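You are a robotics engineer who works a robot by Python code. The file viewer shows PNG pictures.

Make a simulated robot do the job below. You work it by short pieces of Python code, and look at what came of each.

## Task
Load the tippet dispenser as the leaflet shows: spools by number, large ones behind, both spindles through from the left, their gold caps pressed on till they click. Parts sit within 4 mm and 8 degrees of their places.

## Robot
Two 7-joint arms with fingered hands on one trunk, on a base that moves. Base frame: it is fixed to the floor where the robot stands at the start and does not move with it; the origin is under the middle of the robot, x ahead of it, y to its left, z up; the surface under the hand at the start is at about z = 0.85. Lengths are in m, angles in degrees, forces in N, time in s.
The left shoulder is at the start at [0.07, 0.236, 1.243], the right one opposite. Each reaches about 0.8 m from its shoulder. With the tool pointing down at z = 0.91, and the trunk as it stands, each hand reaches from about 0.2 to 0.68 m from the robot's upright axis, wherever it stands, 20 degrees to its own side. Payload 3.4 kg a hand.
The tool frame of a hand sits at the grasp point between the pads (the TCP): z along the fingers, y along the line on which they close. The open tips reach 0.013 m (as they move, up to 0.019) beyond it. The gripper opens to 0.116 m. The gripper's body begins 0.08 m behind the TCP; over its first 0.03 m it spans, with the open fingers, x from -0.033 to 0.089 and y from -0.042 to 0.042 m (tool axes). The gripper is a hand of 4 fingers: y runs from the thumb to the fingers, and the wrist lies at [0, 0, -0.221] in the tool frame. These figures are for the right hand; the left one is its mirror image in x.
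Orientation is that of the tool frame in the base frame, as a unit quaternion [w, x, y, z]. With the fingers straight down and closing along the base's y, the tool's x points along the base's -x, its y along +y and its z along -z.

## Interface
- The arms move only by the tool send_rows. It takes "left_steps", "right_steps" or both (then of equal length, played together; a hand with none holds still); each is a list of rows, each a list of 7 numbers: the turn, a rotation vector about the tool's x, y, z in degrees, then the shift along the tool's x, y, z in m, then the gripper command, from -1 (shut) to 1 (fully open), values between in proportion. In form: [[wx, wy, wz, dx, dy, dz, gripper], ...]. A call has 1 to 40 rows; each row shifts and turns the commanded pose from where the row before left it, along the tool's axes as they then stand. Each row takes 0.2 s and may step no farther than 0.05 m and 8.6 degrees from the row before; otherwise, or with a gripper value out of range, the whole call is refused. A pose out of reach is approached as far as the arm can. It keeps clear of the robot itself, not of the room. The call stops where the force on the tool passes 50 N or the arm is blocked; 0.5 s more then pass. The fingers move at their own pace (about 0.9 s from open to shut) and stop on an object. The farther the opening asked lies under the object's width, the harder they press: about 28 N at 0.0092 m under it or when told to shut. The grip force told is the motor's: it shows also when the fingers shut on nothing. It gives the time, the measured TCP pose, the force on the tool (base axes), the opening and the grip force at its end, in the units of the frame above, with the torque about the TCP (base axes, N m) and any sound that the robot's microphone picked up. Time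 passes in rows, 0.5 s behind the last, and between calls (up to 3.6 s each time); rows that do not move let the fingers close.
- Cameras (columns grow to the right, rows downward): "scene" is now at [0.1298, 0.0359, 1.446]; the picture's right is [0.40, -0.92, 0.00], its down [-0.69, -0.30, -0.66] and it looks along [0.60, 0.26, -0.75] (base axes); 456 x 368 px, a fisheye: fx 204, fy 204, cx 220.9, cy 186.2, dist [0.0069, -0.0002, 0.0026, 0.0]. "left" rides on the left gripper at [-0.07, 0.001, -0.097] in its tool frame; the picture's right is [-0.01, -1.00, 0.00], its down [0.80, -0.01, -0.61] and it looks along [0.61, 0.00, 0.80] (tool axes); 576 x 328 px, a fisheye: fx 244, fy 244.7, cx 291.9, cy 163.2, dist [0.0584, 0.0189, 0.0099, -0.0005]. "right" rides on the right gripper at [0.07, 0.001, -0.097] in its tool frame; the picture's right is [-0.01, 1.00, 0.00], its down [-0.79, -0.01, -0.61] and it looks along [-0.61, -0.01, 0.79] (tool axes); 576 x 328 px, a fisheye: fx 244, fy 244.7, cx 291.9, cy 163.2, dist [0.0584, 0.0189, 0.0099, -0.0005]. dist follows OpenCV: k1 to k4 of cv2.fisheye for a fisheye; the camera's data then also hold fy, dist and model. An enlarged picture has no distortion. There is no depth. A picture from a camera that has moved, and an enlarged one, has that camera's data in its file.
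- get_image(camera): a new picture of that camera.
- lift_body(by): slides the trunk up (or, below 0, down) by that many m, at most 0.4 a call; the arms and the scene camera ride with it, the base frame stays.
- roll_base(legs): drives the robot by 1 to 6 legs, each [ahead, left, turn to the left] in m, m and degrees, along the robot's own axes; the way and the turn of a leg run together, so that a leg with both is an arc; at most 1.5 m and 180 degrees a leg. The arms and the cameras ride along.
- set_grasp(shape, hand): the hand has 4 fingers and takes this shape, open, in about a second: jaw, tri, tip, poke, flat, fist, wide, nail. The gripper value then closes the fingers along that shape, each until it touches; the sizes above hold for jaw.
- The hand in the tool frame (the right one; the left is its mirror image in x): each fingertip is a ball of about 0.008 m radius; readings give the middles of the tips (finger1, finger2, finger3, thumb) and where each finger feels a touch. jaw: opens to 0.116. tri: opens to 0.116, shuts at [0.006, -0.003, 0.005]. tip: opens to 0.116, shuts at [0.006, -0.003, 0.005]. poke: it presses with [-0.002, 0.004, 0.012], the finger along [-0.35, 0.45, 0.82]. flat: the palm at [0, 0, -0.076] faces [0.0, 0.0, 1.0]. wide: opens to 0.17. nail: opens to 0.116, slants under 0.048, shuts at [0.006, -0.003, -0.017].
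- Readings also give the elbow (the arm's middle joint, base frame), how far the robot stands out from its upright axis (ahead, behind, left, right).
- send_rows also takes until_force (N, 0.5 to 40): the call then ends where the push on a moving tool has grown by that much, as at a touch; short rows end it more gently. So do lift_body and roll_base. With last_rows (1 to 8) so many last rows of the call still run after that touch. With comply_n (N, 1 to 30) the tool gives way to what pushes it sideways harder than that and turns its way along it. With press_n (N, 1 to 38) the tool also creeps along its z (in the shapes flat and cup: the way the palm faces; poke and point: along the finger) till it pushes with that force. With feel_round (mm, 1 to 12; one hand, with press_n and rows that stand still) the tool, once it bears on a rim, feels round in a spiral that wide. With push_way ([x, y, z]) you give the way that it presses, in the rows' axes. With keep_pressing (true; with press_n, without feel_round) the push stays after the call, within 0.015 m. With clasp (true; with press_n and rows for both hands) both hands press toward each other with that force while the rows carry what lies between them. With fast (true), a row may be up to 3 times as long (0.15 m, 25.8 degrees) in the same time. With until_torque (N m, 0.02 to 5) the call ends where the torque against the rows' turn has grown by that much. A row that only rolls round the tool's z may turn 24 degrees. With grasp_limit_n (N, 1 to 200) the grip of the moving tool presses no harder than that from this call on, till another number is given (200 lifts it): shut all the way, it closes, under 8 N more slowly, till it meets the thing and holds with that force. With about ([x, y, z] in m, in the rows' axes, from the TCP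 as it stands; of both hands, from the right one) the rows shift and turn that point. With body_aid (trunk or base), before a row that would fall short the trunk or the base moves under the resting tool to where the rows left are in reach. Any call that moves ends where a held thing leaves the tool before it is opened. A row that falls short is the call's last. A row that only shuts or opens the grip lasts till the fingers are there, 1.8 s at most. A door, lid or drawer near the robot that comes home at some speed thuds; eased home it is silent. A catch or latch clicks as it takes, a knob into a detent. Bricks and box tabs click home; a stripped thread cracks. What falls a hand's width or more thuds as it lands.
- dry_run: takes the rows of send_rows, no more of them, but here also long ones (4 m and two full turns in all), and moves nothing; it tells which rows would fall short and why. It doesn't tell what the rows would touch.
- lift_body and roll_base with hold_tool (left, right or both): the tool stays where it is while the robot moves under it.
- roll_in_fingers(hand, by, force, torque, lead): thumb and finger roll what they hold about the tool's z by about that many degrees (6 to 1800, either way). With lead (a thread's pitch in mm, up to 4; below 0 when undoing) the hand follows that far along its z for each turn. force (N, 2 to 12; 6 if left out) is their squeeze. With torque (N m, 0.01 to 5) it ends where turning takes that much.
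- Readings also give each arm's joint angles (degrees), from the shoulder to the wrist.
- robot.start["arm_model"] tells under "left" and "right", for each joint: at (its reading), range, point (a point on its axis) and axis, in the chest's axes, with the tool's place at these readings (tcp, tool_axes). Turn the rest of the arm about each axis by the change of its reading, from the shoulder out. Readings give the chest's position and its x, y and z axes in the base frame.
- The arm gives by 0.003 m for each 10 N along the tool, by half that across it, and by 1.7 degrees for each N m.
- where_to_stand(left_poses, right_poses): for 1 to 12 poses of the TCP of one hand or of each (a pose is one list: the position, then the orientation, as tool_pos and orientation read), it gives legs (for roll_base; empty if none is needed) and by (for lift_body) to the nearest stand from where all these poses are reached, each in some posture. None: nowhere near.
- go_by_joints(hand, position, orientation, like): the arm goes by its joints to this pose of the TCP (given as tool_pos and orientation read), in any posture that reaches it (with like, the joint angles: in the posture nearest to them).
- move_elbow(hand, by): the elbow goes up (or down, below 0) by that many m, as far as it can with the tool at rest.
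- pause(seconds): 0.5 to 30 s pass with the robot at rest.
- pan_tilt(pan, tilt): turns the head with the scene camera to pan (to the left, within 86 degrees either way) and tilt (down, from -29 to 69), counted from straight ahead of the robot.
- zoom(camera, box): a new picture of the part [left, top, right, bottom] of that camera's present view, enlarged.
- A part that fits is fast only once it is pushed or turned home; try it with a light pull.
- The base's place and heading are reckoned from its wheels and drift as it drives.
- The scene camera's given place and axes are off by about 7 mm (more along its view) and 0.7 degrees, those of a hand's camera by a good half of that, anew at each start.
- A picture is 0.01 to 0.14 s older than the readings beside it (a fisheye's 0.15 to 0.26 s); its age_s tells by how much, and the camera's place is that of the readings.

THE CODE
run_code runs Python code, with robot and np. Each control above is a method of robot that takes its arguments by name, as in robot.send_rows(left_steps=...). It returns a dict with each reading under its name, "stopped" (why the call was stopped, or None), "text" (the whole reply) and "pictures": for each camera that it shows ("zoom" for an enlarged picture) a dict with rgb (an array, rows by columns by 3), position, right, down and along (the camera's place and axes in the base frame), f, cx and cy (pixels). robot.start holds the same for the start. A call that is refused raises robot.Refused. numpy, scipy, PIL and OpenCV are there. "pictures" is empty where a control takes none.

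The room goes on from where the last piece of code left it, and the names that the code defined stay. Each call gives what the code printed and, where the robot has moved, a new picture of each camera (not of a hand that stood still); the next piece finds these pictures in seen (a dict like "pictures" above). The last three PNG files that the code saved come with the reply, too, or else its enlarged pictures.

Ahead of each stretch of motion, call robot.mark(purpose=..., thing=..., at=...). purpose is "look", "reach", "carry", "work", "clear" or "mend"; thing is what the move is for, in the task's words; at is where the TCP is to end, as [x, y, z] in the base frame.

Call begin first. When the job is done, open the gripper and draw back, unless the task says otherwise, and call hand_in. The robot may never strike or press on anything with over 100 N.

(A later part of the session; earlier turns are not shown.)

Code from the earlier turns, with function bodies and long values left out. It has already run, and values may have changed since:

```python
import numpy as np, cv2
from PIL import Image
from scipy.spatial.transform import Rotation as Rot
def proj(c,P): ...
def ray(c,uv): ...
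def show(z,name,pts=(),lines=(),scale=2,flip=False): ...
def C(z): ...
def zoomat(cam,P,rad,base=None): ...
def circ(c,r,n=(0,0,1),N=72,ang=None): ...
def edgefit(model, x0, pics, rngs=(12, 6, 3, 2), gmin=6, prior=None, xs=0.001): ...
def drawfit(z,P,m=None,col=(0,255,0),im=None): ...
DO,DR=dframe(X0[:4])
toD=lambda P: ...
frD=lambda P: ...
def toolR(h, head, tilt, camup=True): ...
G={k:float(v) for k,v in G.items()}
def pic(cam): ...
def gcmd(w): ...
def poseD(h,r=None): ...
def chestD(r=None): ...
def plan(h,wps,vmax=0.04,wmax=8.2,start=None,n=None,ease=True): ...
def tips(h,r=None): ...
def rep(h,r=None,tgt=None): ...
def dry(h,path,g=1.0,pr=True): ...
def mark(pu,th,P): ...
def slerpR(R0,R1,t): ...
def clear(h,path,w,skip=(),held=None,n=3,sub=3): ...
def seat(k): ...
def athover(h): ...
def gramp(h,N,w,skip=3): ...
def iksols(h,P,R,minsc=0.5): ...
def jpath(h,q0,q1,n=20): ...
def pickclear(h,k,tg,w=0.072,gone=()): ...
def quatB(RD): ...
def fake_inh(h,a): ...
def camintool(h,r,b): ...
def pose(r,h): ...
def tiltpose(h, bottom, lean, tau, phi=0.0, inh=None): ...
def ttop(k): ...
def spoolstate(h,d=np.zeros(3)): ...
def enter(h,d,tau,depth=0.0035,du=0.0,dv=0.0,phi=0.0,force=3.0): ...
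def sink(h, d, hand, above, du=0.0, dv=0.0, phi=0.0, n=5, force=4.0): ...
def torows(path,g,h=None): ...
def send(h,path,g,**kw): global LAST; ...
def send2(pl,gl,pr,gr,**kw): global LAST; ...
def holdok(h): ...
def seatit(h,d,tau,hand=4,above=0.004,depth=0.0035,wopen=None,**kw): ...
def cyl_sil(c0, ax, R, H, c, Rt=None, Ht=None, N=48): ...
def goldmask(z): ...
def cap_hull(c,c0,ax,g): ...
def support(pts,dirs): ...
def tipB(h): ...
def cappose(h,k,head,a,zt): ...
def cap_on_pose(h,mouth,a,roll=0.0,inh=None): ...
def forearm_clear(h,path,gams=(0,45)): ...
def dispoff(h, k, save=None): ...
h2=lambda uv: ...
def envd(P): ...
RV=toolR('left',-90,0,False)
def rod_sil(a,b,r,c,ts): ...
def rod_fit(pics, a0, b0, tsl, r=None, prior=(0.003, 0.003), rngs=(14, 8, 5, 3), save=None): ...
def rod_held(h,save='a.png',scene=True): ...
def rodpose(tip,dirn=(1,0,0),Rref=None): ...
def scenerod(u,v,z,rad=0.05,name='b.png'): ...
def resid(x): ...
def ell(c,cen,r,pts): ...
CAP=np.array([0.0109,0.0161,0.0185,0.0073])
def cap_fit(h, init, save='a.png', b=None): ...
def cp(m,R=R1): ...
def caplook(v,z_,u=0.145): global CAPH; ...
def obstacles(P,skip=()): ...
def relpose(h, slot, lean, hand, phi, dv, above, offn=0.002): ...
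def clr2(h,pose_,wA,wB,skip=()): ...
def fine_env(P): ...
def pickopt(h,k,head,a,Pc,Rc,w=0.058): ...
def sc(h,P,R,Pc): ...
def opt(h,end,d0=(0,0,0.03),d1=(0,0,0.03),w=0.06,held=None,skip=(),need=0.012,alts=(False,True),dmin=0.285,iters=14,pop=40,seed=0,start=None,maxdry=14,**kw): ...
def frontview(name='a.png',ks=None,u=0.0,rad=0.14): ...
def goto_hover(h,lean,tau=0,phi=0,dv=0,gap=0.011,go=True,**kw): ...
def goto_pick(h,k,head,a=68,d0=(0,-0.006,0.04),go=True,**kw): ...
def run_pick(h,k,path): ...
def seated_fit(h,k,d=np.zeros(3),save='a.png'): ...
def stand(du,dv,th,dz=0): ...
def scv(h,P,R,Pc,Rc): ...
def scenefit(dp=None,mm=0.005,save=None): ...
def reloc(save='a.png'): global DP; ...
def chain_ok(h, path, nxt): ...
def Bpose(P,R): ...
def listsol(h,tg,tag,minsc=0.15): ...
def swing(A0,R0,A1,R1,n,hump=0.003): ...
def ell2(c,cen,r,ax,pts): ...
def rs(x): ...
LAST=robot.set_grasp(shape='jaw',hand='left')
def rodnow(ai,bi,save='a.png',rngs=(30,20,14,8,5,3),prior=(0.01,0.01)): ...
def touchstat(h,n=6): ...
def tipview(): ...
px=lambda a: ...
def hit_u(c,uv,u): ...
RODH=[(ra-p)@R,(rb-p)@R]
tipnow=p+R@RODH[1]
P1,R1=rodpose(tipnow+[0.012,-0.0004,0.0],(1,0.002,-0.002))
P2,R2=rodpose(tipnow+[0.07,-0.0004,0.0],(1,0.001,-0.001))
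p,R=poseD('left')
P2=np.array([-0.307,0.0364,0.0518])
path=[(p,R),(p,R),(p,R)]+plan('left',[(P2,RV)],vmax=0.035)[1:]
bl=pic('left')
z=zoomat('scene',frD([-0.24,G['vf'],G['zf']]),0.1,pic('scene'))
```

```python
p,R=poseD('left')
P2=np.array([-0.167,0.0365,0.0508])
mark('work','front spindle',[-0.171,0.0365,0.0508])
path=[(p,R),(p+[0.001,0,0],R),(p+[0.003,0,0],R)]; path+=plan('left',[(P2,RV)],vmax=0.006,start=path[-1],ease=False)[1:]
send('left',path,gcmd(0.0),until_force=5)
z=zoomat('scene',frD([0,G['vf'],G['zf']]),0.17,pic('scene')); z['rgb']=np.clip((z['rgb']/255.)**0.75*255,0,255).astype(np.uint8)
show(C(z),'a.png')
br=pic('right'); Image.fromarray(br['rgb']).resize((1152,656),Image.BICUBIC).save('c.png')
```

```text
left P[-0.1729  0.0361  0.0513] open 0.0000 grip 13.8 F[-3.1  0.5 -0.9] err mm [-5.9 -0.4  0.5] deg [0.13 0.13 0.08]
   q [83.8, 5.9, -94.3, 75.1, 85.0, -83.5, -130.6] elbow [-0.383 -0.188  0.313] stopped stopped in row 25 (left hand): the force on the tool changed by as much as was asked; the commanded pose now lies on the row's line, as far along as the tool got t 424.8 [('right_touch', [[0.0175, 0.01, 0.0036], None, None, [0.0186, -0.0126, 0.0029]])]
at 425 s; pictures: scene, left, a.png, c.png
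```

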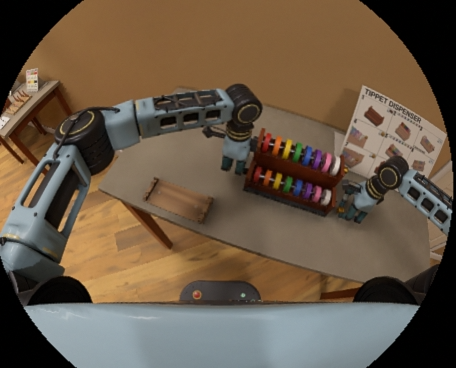

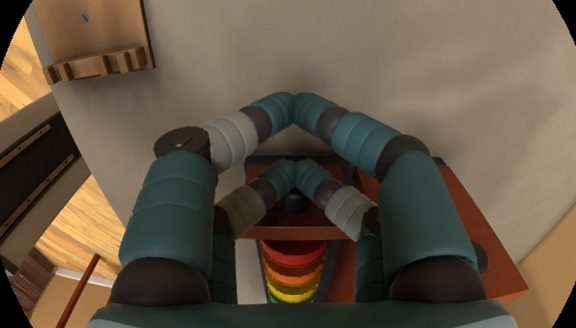

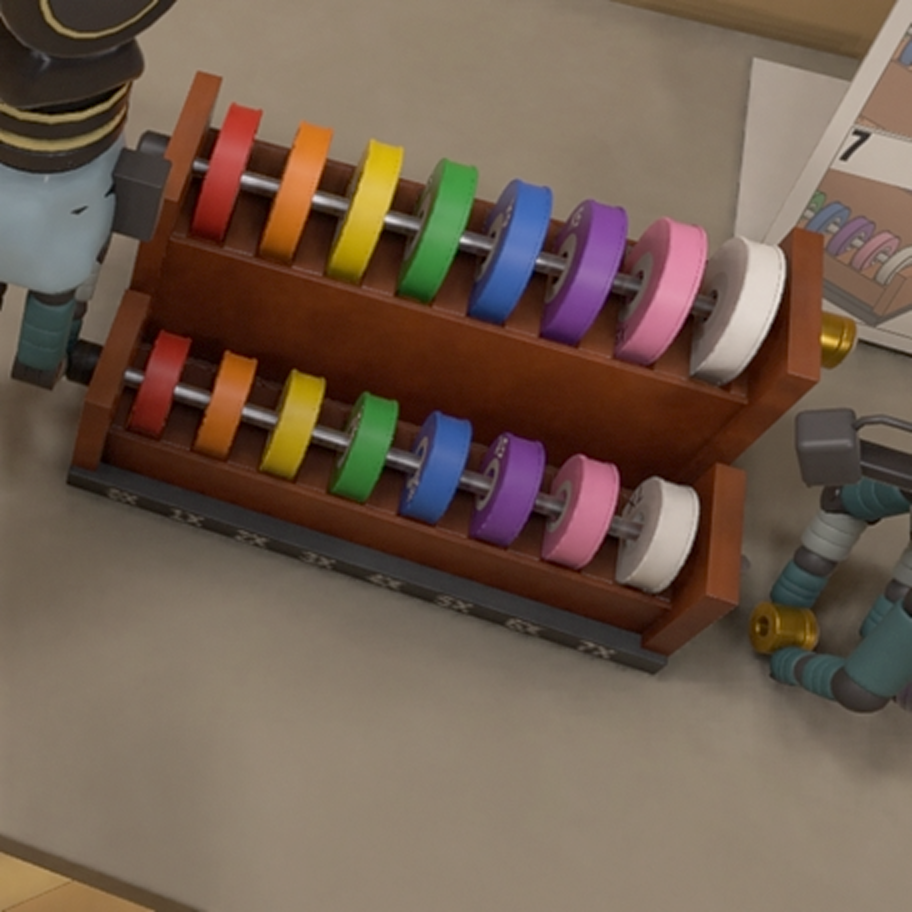

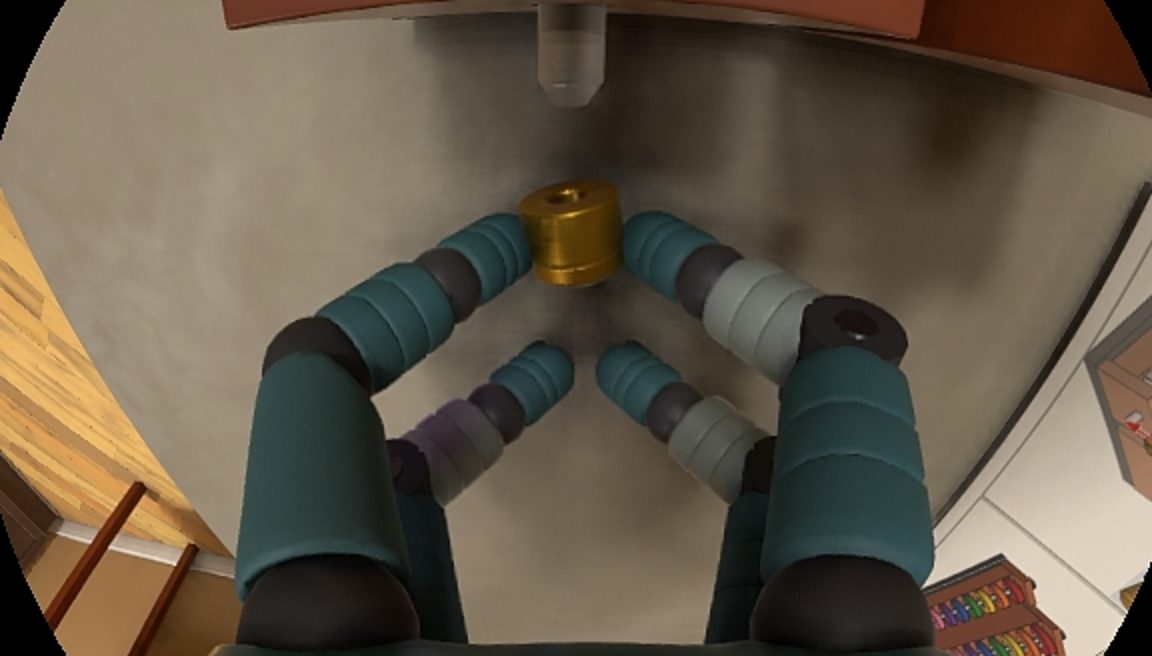

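```python
rep('right'); print(tips('right')); print(chestD()[0])
br=pic('right'); p,R=poseD('right')
z=zoomat('right',frD([0.16,G['vf'],0.03]),0.04,br); z['rgb']=np.clip((z['rgb']/255.)**0.75*255,0,255).astype(np.uint8)
show(C(z),'a.png',list(circ(frD([0.141,G['vf'],0.048]),0.004,DR@[1,0,0],8)[0])+[frD([G['L'],G['vf'],G['hf']]),frD([0.144,G['vf'],0.048])])
zs=zoomat('scene',frD([0.16,G['vf'],0.03]),0.05,pic('scene')); zs['rgb']=np.clip((zs['rgb']/255.)**0.75*255,0,255).astype(np.uint8)
show(C(zs),'b.png',[frD([0.144,G['vf'],0.048]),frD([G['L'],G['f0'],G['hf']]),frD([G['L'],G['f1'],G['hf']]),frD([G['L'],0,0])]+[frD(t) for t in tips('right')])
print(toD(C(br)['position']))
```

```text
right P[0.2009 0.0372 0.0137] open 0.0210 grip 4.9 F[0.5 0.6 0.4]
   q [79.7, 93.6, -100.5, 120.8, 81.4, -69.7, 46.9] elbow [ 0.412 -0.173  0.337] stopped stopped in row 25 (left hand): the force on the tool changed by as much as was asked; the commanded pose now lies on the row's line, as far along as the tool got t 424.8 [('right_touch', [[0.0175, 0.01, 0.0036], None, None, [0.0186, -0.0126, 0.0029]])]
[[0.1811 0.0525 0.01  ]
 [0.2194 0.0491 0.0107]
 [0.2199 0.0279 0.0111]
 [0.1816 0.0186 0.0107]]
[-0.041  -0.4227  0.3433]
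[0.1362 0.0366 0.1122]
at 425 s; pictures: a.png, b.png
```

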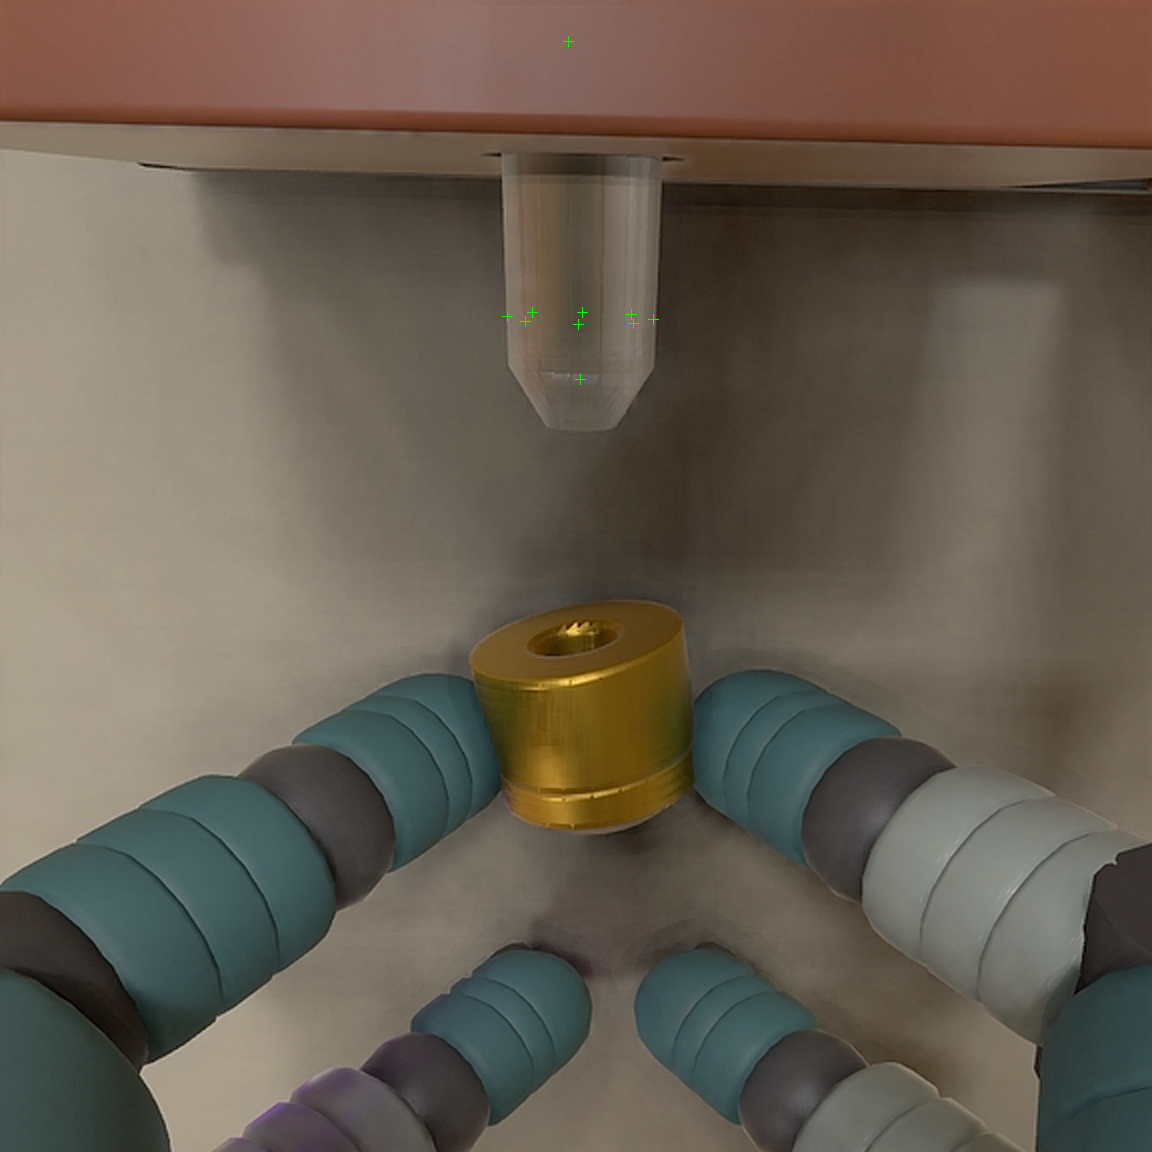

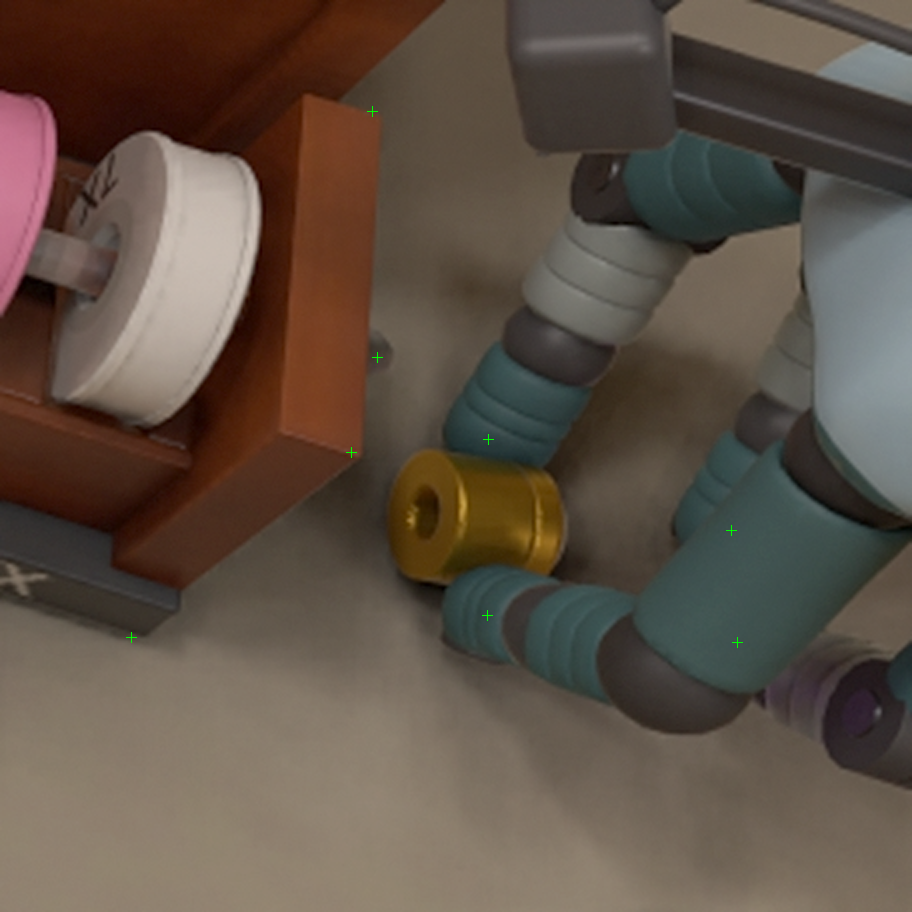

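```python
def cap_fit2(h,init,save='a.png',b=None,rb=0.0046,usebore=True):
    p,R=pose(LAST,h); b=b or pic(h); c0,n0=init; z=zoomat(h,p+R@(c0+0.007*n0),0.022,b); c=C(z)
    a1=np.array([0,1.,0]); a1=a1-n0*(a1@n0); a1/=np.linalg.norm(a1); a2=np.cross(n0,a1); N=48; t=np.linspace(0,2*np.pi,N,endpoint=False)
    ct=R.T@(c['position']-p); rings=[(0.0002,CAP[0]-0.0001),(0.0122,CAP[0]),(CAP[1],CAP[0]),(0.0,rb)]
    def get(x):
        n=n0+(a1*x[3]+a2*x[4])*100; n/=np.linalg.norm(n); return c0+0.009*n0+x[:3]-0.009*n,n
    def pts(x):
        cc,n=get(x); u1=a1-n*(a1@n); u1/=np.linalg.norm(u1); u2=np.cross(n,u1); rad=np.cos(t)[:,None]*u1+np.sin(t)[:,None]*u2; tg=-np.sin(t)[:,None]*u1+np.cos(t)[:,None]*u2
        P=np.vstack([cc+n*hh+r*rad for hh,r in rings]); return P,np.vstack([tg]*4),np.vstack([rad]*4)
    P,T,Rd=pts(np.zeros(5)); v=ct-P; v/=np.linalg.norm(v,axis=1)[:,None]; f=(v*Rd).sum(1); k=np.repeat(np.arange(4),N)
    m=np.where(k==0,True,np.where(k==3,usebore&(np.arange(4*N)%2==0),f>0.2))
    def mod(x,c):
        P,T,_=pts(x); return p+P@R.T,T@R.T,m
    best=None
    for d0 in [np.zeros(5)]+[np.r_[a2*s,0,0] for s in (-0.001,0.001)]+[np.r_[n0*s,0,0] for s in (-0.001,0.001)]+[np.r_[0,0,0,0,s] for s in (-0.0012,0.0012)]:
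        x,e,nn,obs=edgefit(mod,d0,[z],(14,8,5,3,3),gmin=1.5,prior=lambda x:np.r_[x[:3]/0.003,x[3:]/0.003])
        cq,q,n_,ok=obs[0]; r_=((proj(cq,mod(x,cq)[0])-q)*n_).sum(1); ok=ok&(np.abs(r_)<1.5)
        if best is None or ok.sum()>best[0]: best=(ok.sum(),x,e,ok)
    nn,x,e,ok=best; cc,n=get(x)
    z2=dict(z); z2['rgb']=np.clip((z['rgb']/255.)**0.7*255,0,255).astype(np.uint8)
    if save: Image.fromarray(drawfit(z2,mod(x,c)[0],m)).resize((900,900)).save(save)
    pD,RD=poseD(h)
    print('cap mouth',(cc*1000).round(1),'n',n.round(3),'e %.2f n %d/%d'%(e,nn,m.sum()),'| D',pD+RD@cc,(RD@n).round(3))
    return cc,n
p,R=poseD('right')
n0=R.T@np.array([np.cos(0.17),np.sin(0.17),0]); c0=np.array([0.018,-0.001,0.002])-0.009*n0
CAPH=cap_fit2('right',(c0,n0)); CAPH=cap_fit2('right',CAPH)
print(np.array(LAST['right_fingertips']))
```

```text
cap mouth [26.4 -2.9  6.8] n [-0.988  0.116 -0.106] e 0.96 n 49/110 | D [0.1743 0.0335 0.0082] [0.988 0.146 0.058]
cap mouth [29.6 -2.5  2.7] n [-0.987  0.155 -0.051] e 0.52 n 90/111 | D [0.1713 0.0338 0.0125] [0.983 0.185 0.004]
[[ 0.0191  0.0159  0.0046]
 [-0.019   0.0113  0.0021]
 [-0.0189 -0.0099  0.0017]
 [ 0.0196 -0.018   0.004 ]]
at 425 s; pictures: a.png
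```

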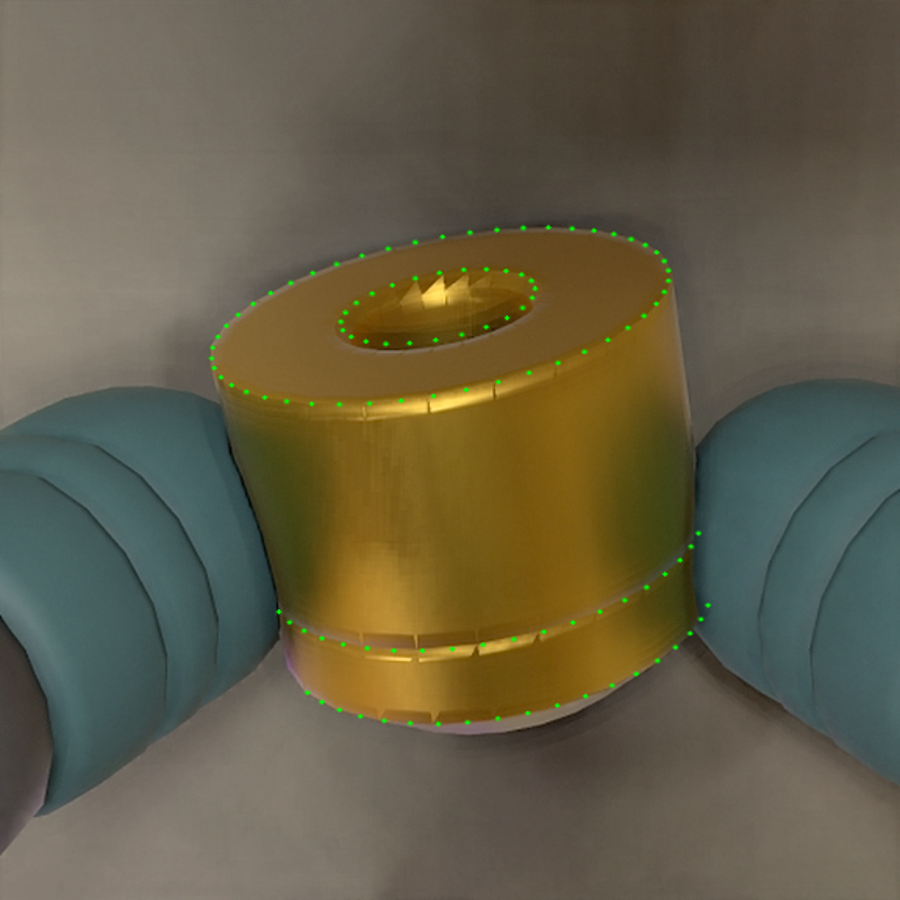

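```python
h='right'; p,R=poseD(h); mD=p+R@CAPH[0]; nD=R@CAPH[1]; nD[2]=0; nD/=np.linalg.norm(nD)
Rn=toolR('right',90+np.degrees(np.arctan2(nD[1],nD[0]))-0.6,3,True)
Pp=mD+0.0128*nD; Pp[2]=(p+R@tipB(h))[2]-0.0006
Pn=Pp-Rn@(tipB(h)+[0,-0.001,0]); print(Pn,Pn-p)
mark('mend','gold cap',Pn)
path=[(p,R),(p,R)]+plan(h,[(Pn,Rn)],vmax=0.01,wmax=5)[1:]; path+=[path[-1]]
if dry(h,path,gcmd(0.028)): send(h,path,gcmd(0.028))
p2,R2=poseD(h)
CAPH=cap_fit2('right',((mD-p2)@R2,nD@R2)); CAPH=cap_fit2('right',CAPH)
print(np.array(LAST['right_fingertips'])); print(tips(h)); rep('left')
```

```text
[0.2026 0.0406 0.013 ] [ 0.0017  0.0033 -0.0007]
dry right 4 rows: every row is in reach
right P[0.201  0.0406 0.0135] open 0.0286 grip 0.0 F[-0.4 -0.7  2.8] err mm [-1.6  0.   0.4] deg [-0.16 -0.23 -0.12]
   q [79.3, 92.8, -99.9, 119.5, 82.3, -70.1, 38.0] elbow [ 0.413 -0.172  0.334] stopped None t 426.6 [('right_touch', [None, [-0.0233, 0.0232, 0.0141], None, None])]
cap mouth [30.7 -0.4  3.9] n [-0.999  0.01  -0.038] e 0.86 n 67/110 | D [0.1707 0.0349 0.011 ] [ 0.983  0.183 -0.011]
cap mouth [31.  -0.3  3.7] n [-0.997  0.001 -0.079] e 0.59 n 85/110 | D [0.1703 0.0348 0.0113] [0.984 0.174 0.03 ]
[[ 0.0185  0.0216  0.005 ]
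 [-0.0183  0.023   0.0038]
 [-0.0193 -0.0218  0.0039]
 [ 0.0195 -0.0224  0.0058]]
[[0.1788 0.0586 0.0093]
 [0.2148 0.0664 0.0087]
 [0.2235 0.0224 0.0087]
 [0.1854 0.0151 0.0087]]
left P[-0.173   0.0361  0.0514] open 0.0000 grip 13.8 F[-2.9 -0.6  0. ]
   q [83.8, 5.8, -94.3, 75.0, 85.0, -83.4, -130.6] elbow [-0.383 -0.188  0.313] stopped None t 426.6 [('right_touch', [None, [-0.0233, 0.0232, 0.0141], None, None])]
at 427 s; pictures: scene, right, a.png
```

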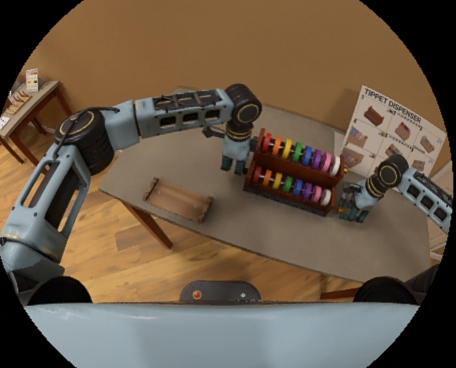

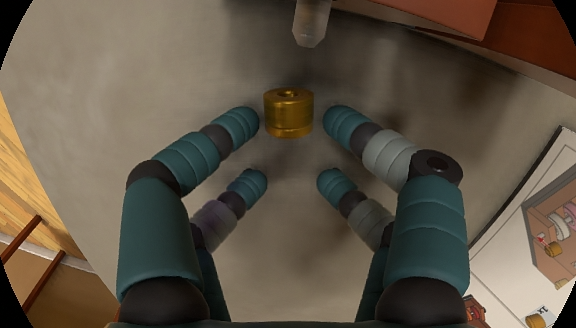

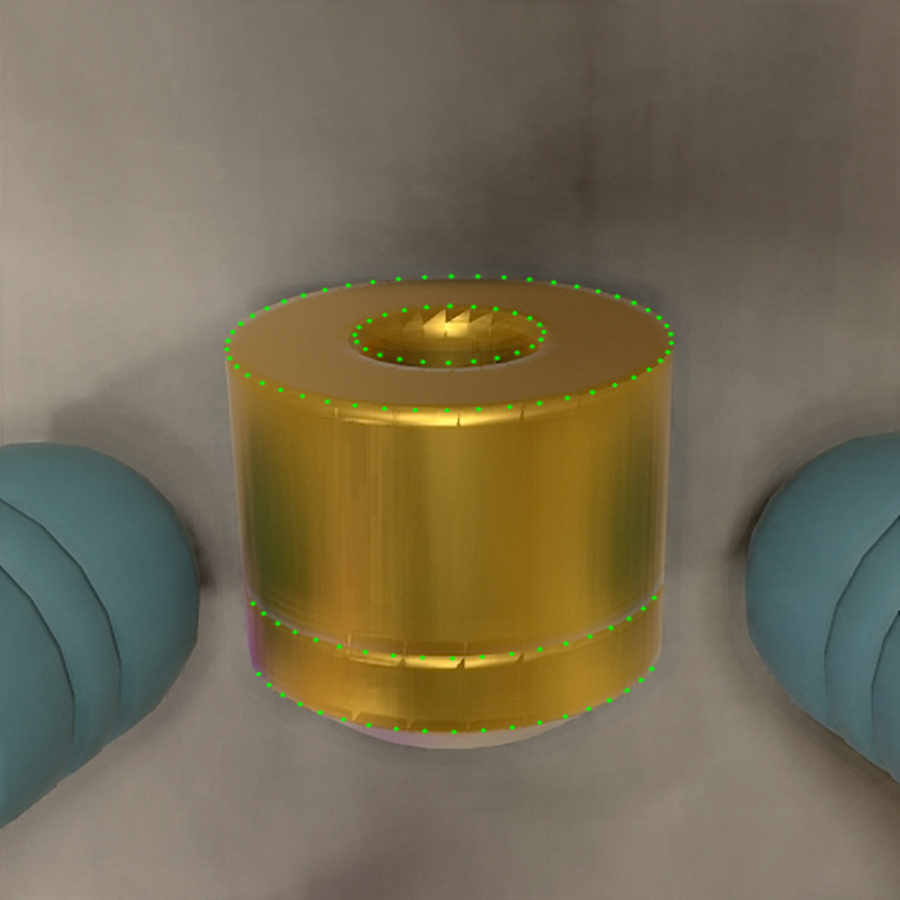

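```python
p,R=poseD(h)
send(h,[(p,R)]*4,-1.0,grasp_limit_n=6)
print(np.array(LAST['right_fingertips']))
CAPH=cap_fit2('right',CAPH); CAPH=cap_fit2('right',CAPH)
```

```text
right P[0.201  0.0407 0.0134] open 0.0114 grip 6.1 F[0.7 0.7 2. ] err mm [ 0.   0.1 -0.1] deg [ 0.04 -0.01  0.  ]
   q [79.3, 92.9, -99.9, 119.5, 82.2, -70.1, 38.0] elbow [ 0.413 -0.172  0.334] stopped None t 428.2 [('right_touch', [[0.0193, 0.0126, 0.0042], None, None, [0.0194, -0.0099, 0.0048]])]
[[ 0.019   0.0181  0.0051]
 [-0.0192  0.0061  0.0037]
 [-0.0185 -0.0057  0.004 ]
 [ 0.0194 -0.0162  0.0045]]
cap mouth [31.1  1.2  4.3] n [-0.996  0.007 -0.095] e 0.56 n 86/110 | D [0.17   0.0365 0.0106] [0.983 0.18  0.046]
cap mouth [31.1  1.2  4.3] n [-0.995  0.008 -0.096] e 0.61 n 88/110 | D [0.17   0.0365 0.0106] [0.982 0.181 0.047]
at 428 s; pictures: scene, right, a.png
```

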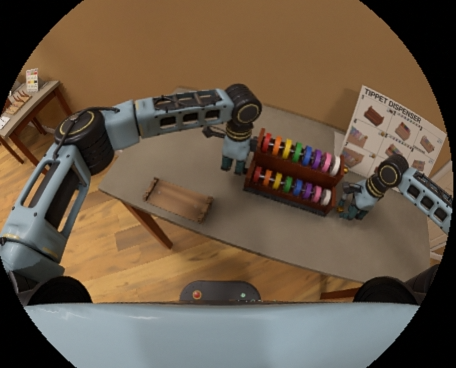

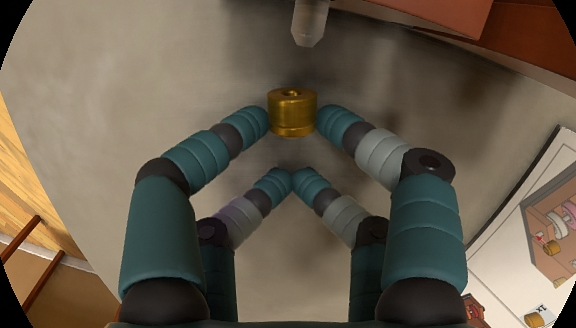

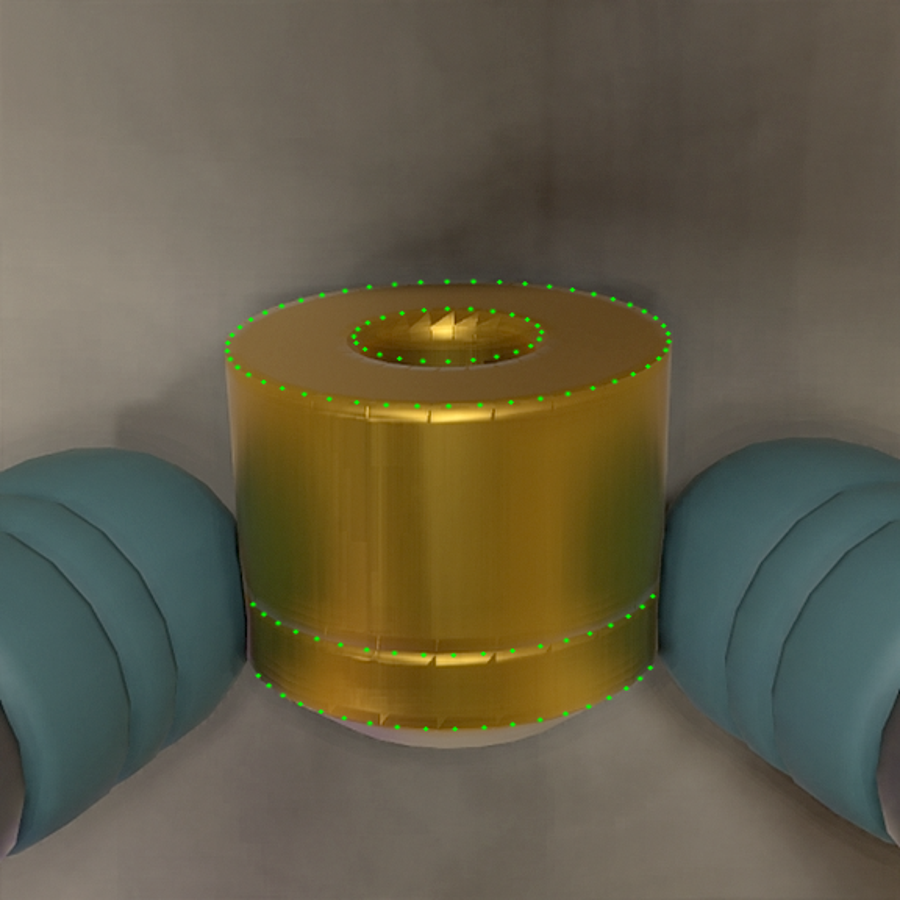

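```python
n=np.array([-1,0.007,-0.066]); n/=np.linalg.norm(n); INHC=(CAPH[0]+[0,0,-0.0003],n)
p,R=poseD(h)
for roll in (0,12,18):
    Pf,Rf=cap_on_pose(h,[0.1315,G['vf'],0.0482],0,roll,INHC)
    print(roll,Pf,Rf[:,2],clear(h,[(Pf,Rf)],0.021,n=4))
```

```text
0 [0.1628 0.0335 0.05  ] [-0.0659  0.1055 -0.9922] [(4.1, 'disp', 'row 1', 'pt 20'), (22.8, 'ends', 'row 1', 'pt 36'), (23.9, 'S7', 'row 1', 'pt 20'), (27.7, 'L7', 'row 1', 'pt 36')]
12 [0.1628 0.0332 0.0496] [-0.0659  0.3095 -0.9486] [(4.1, 'disp', 'row 1', 'pt 20'), (23.9, 'S7', 'row 1', 'pt 20'), (31.1, 'table', 'row 1', 'pt 0'), (34.1, 'L7', 'row 1', 'pt 36')]
18 [0.1628 0.033  0.0494] [-0.0659  0.4069 -0.9111] [(4.1, 'disp', 'row 1', 'pt 20'), (23.9, 'S7', 'row 1', 'pt 20'), (29.3, 'table', 'row 1', 'pt 0'), (38.3, 'L7', 'row 1', 'pt 35')]
at 428 s; pictures: none, as the robot has not moved
```

```python
def cappose(mouth,roll,inh,axis=(1,0,0)):
    c,n=inh; R0=toolR('right',90,3.8,True); a=R0@n; b=np.array(axis,float)/np.linalg.norm(axis); w=np.cross(a,b)
    R=Rot.from_rotvec([np.radians(roll),0,0]).as_matrix()@Rot.from_rotvec(w).as_matrix()@R0
    return np.array(mouth)-R@c,R
Pf,Rf=cappose([0.1315,G['vf'],0.0482],14,INHC); print(Rf[:,2],clear(h,[(Pf,Rf)],0.021,n=4))
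P1,R1=cappose([0.1540,G['vf'],0.0482],14,INHC)
m0=p+R@INHC[0]
Rm=slerpR(R,R1,0.5); Pm=np.array([0.166,0.036,0.036])-Rm@INHC[0]
mark('carry','gold cap',P1)
path=plan(h,[(p+[0,0,0.008],R),(Pm,Rm),(P1,R1)],vmax=0.008,wmax=4); path+=[path[-1]]
print(len(path),clear(h,path[3:],0.021))
if dry(h,path,-1.0) and dry(h,path+[(Pf,Rf)],-1.0):
    send(h,path,-1.0)
    CAPH=cap_fit2('right',INHC)
    print(np.array(LAST['right_fingertips']))
    br=pic('right'); z=zoomat('right',frD([0.15,G['vf'],0.048]),0.028,br); z['rgb']=np.clip((z['rgb']/255.)**0.75*255,0,255).astype(np.uint8)
    show(C(z),'b.png',list(circ(frD([0.1445,G['vf'],0.0482]),0.004,DR@[1,0,0],8)[0]))
    zs=zoomat('scene',frD([0.15,G['vf'],0.048]),0.035,pic('scene')); zs['rgb']=np.clip((zs['rgb']/255.)**0.75*255,0,255).astype(np.uint8)
    show(C(zs),'c.png')
```

```text
[-0.0659  0.2418 -0.9681] [(4.1, 'disp', 'row 1', 'pt 20'), (23.9, 'S7', 'row 1', 'pt 20'), (31.0, 'ends', 'row 1', 'pt 36'), (31.6, 'L7', 'row 1', 'pt 36')]
10 [(18.0, 'table', 'row 1', 'pt 0'), (26.6, 'disp', 'row 5', 'pt 20'), (30.3, 'ends', 'row 1', 'pt 36')]
dry right 9 rows: every row is in reach
dry right 10 rows: every row is in reach
right P[0.188  0.0342 0.049 ] open 0.0119 grip 6.6 F[ 0.   0.  -0.6] err mm [ 2.7  0.9 -0.8] deg [-0.09  0.58  0.14]
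   q [79.6, 103.5, -98.1, 135.8, 68.5, -64.0, 57.4] elbow [ 0.426 -0.218  0.348] stopped None t 430.2 [('right_touch', [[0.0189, 0.0121, 0.0041], None, None, [0.0193, -0.0096, 0.0047]])]
cap mouth [31.   1.5  4. ] n [-0.993 -0.004 -0.114] e 0.53 n 90/110 | D [0.1568 0.0363 0.0479] [ 0.999 -0.02   0.034]
[[ 0.019   0.0181  0.0051]
 [-0.0192  0.0061  0.0037]
 [-0.0185 -0.0057  0.004 ]
 [ 0.0194 -0.0162  0.0045]]
at 430 s; pictures: scene, right, a.png, b.png, c.png
```

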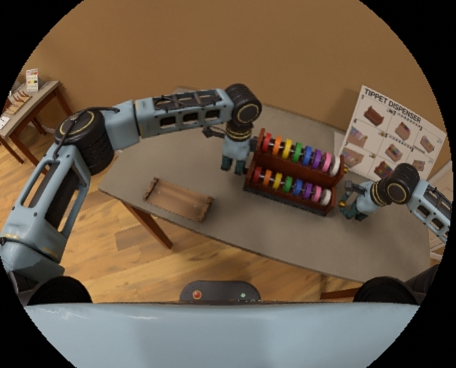

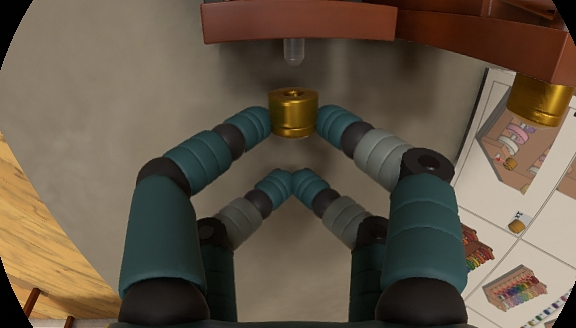

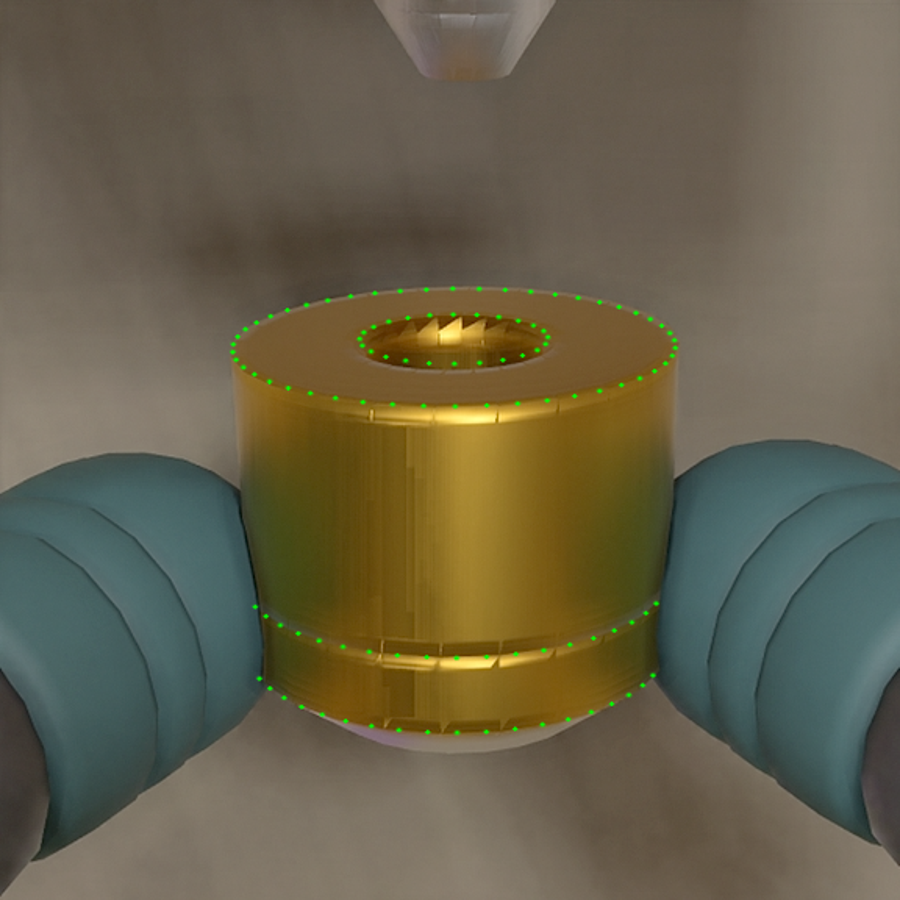

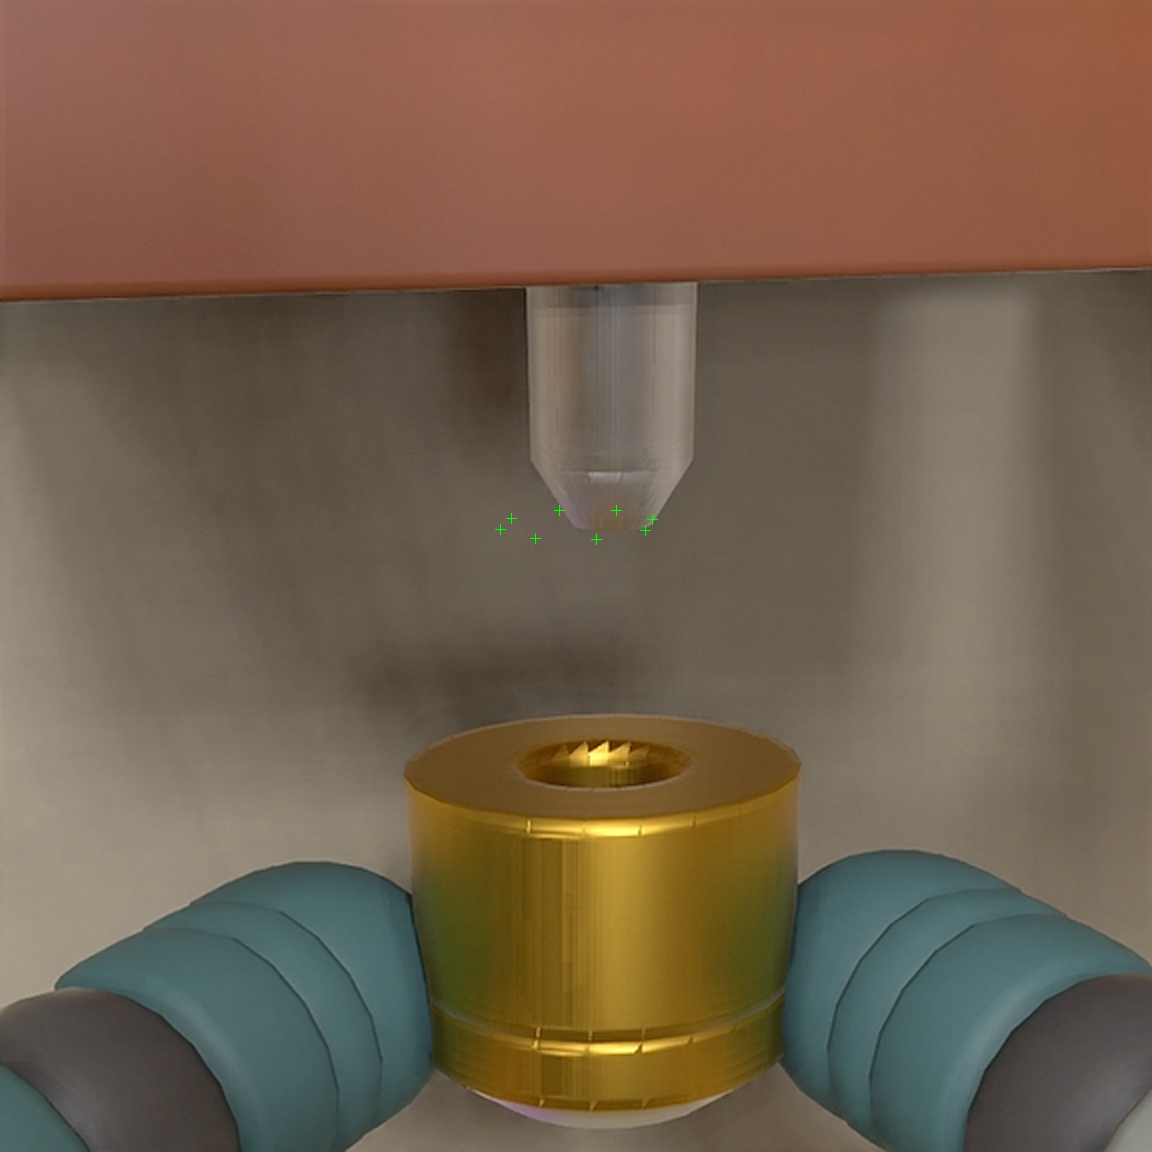

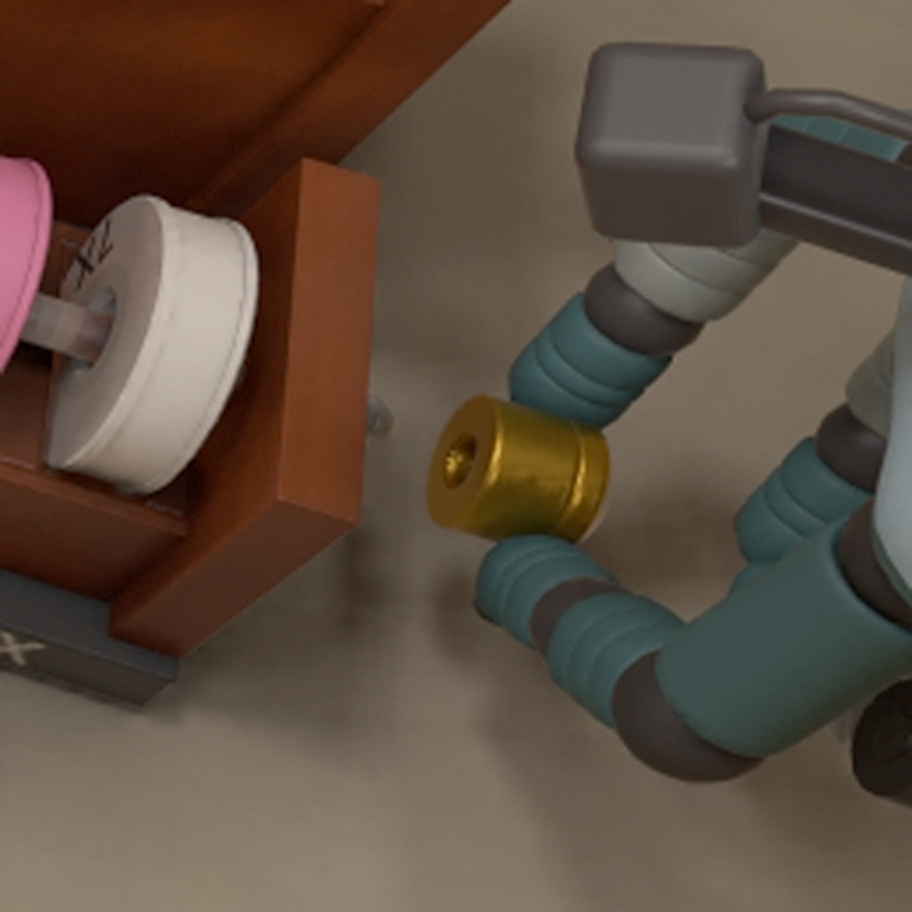

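```python
cr=C(z); cs=C(zs); p,R=poseD(h); mD=p+R@CAPH[0]
def tri_rel(cr,cs,tip_r,tip_s,mouth_s,mD):
    o2=toD(cs['position']); dm=DR.T@ray(cs,px(mouth_s)); off=(mD-o2)-dm*((mD-o2)@dm); o2=o2+off
    o1=toD(cr['position']); d1=DR.T@ray(cr,px(tip_r)); d2=DR.T@ray(cs,px(tip_s))
    A=sum(np.eye(3)-np.outer(d,d) for d in (d1,d2)); b=sum((np.eye(3)-np.outer(d,d))@o for d,o in ((d1,o1),(d2,o2))); X=np.linalg.solve(A,b)
    print('scene off',off*1000,'tip',X,'tip-mouth',(X-mD)*1000,'res',np.linalg.norm(np.cross(X-o1,d1))*1000,'angle',np.degrees(np.arccos(d1@d2))); return X
X=tri_rel(cr,cs,[612,524],[386,419],[459,461],mD)
# from the shaft's width
for y,xl,xr in ((295,527,696.5),(380,529,695),(455,531,693)):
    a=DR.T@ray(cr,px([xl,y])); b=DR.T@ray(cr,px([xr,y])); m=(a+b)/np.linalg.norm(a+b); d=0.004/np.sin(np.arccos(a@b)/2); print(toD(cr['position'])+m*d,d)
zs2=zoomat('scene',frD([0.15,G['vf'],0.048]),0.02,pic('scene')); im=cv2.resize(np.clip((zs2['rgb']/255.)**0.7*255,0,255).astype(np.uint8),None,fx=2,fy=2,interpolation=cv2.INTER_CUBIC)[330:560,330:620]
Image.fromarray(im).resize((1160,920),Image.BICUBIC).save('c.png')
```

```text
scene off [0.206  1.9437 1.526 ] tip [0.1435 0.0361 0.0528] tip-mouth [-13.3062  -0.1987   4.9458] res 0.4088984069212235 angle 23.274654294691313
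[0.134  0.0363 0.0513] 0.09883174937794625
[0.1376 0.0363 0.0515] 0.09904297299643874
[0.1409 0.0363 0.051 ] 0.09990305046142528
at 430 s; pictures: c.png
```

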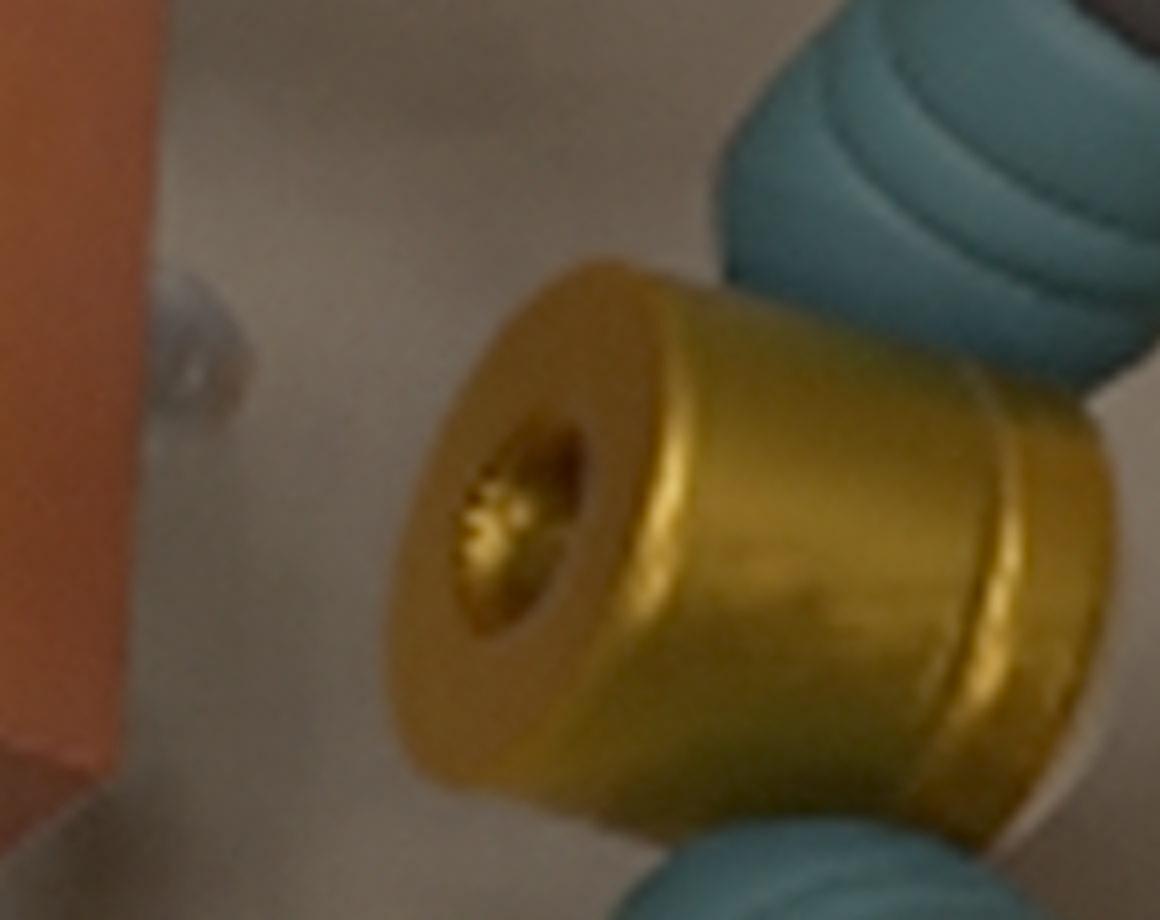

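```python
p,R=poseD(h)
P1=p+[-0.0105,0.0,0.0041]
mark('carry','gold cap',P1)
path=plan(h,[(P1,R)],vmax=0.005); path+=[path[-1]]
send(h,path,-1.0)
def capview():
    global CAPH,z,zs
    CAPH=cap_fit2('right',CAPH,save=None)
    br=pic('right'); z=zoomat('right',frD([0.15,G['vf'],0.05]),0.024,br); z['rgb']=np.clip((z['rgb']/255.)**0.75*255,0,255).astype(np.uint8)
    show(C(z),'b.png')
    zs=zoomat('scene',frD([0.15,G['vf'],0.048]),0.035,pic('scene')); zs['rgb']=np.clip((zs['rgb']/255.)**0.75*255,0,255).astype(np.uint8)
    show(C(zs),'c.png')
capview()
```

```text
right P[0.1765 0.0341 0.0533] open 0.0119 grip 5.7 F[-0.4 -0.3 -0.7] err mm [-0.9 -0.2  0.2] deg [ 0.11 -0.39  0.02]
   q [79.8, 101.4, -97.3, 136.7, 68.0, -65.9, 60.1] elbow [ 0.418 -0.213  0.344] stopped None t 431.3 [('right_touch', [[0.019, 0.0122, 0.0037], None, None, [0.0188, -0.0103, 0.0049]])]
cap mouth [31.1  1.5  3.8] n [-0.994  0.006 -0.107] e 0.46 n 89/110 | D [0.1452 0.0361 0.0521] [ 0.999 -0.008  0.037]
at 431 s; pictures: scene, right, b.png, c.png
```

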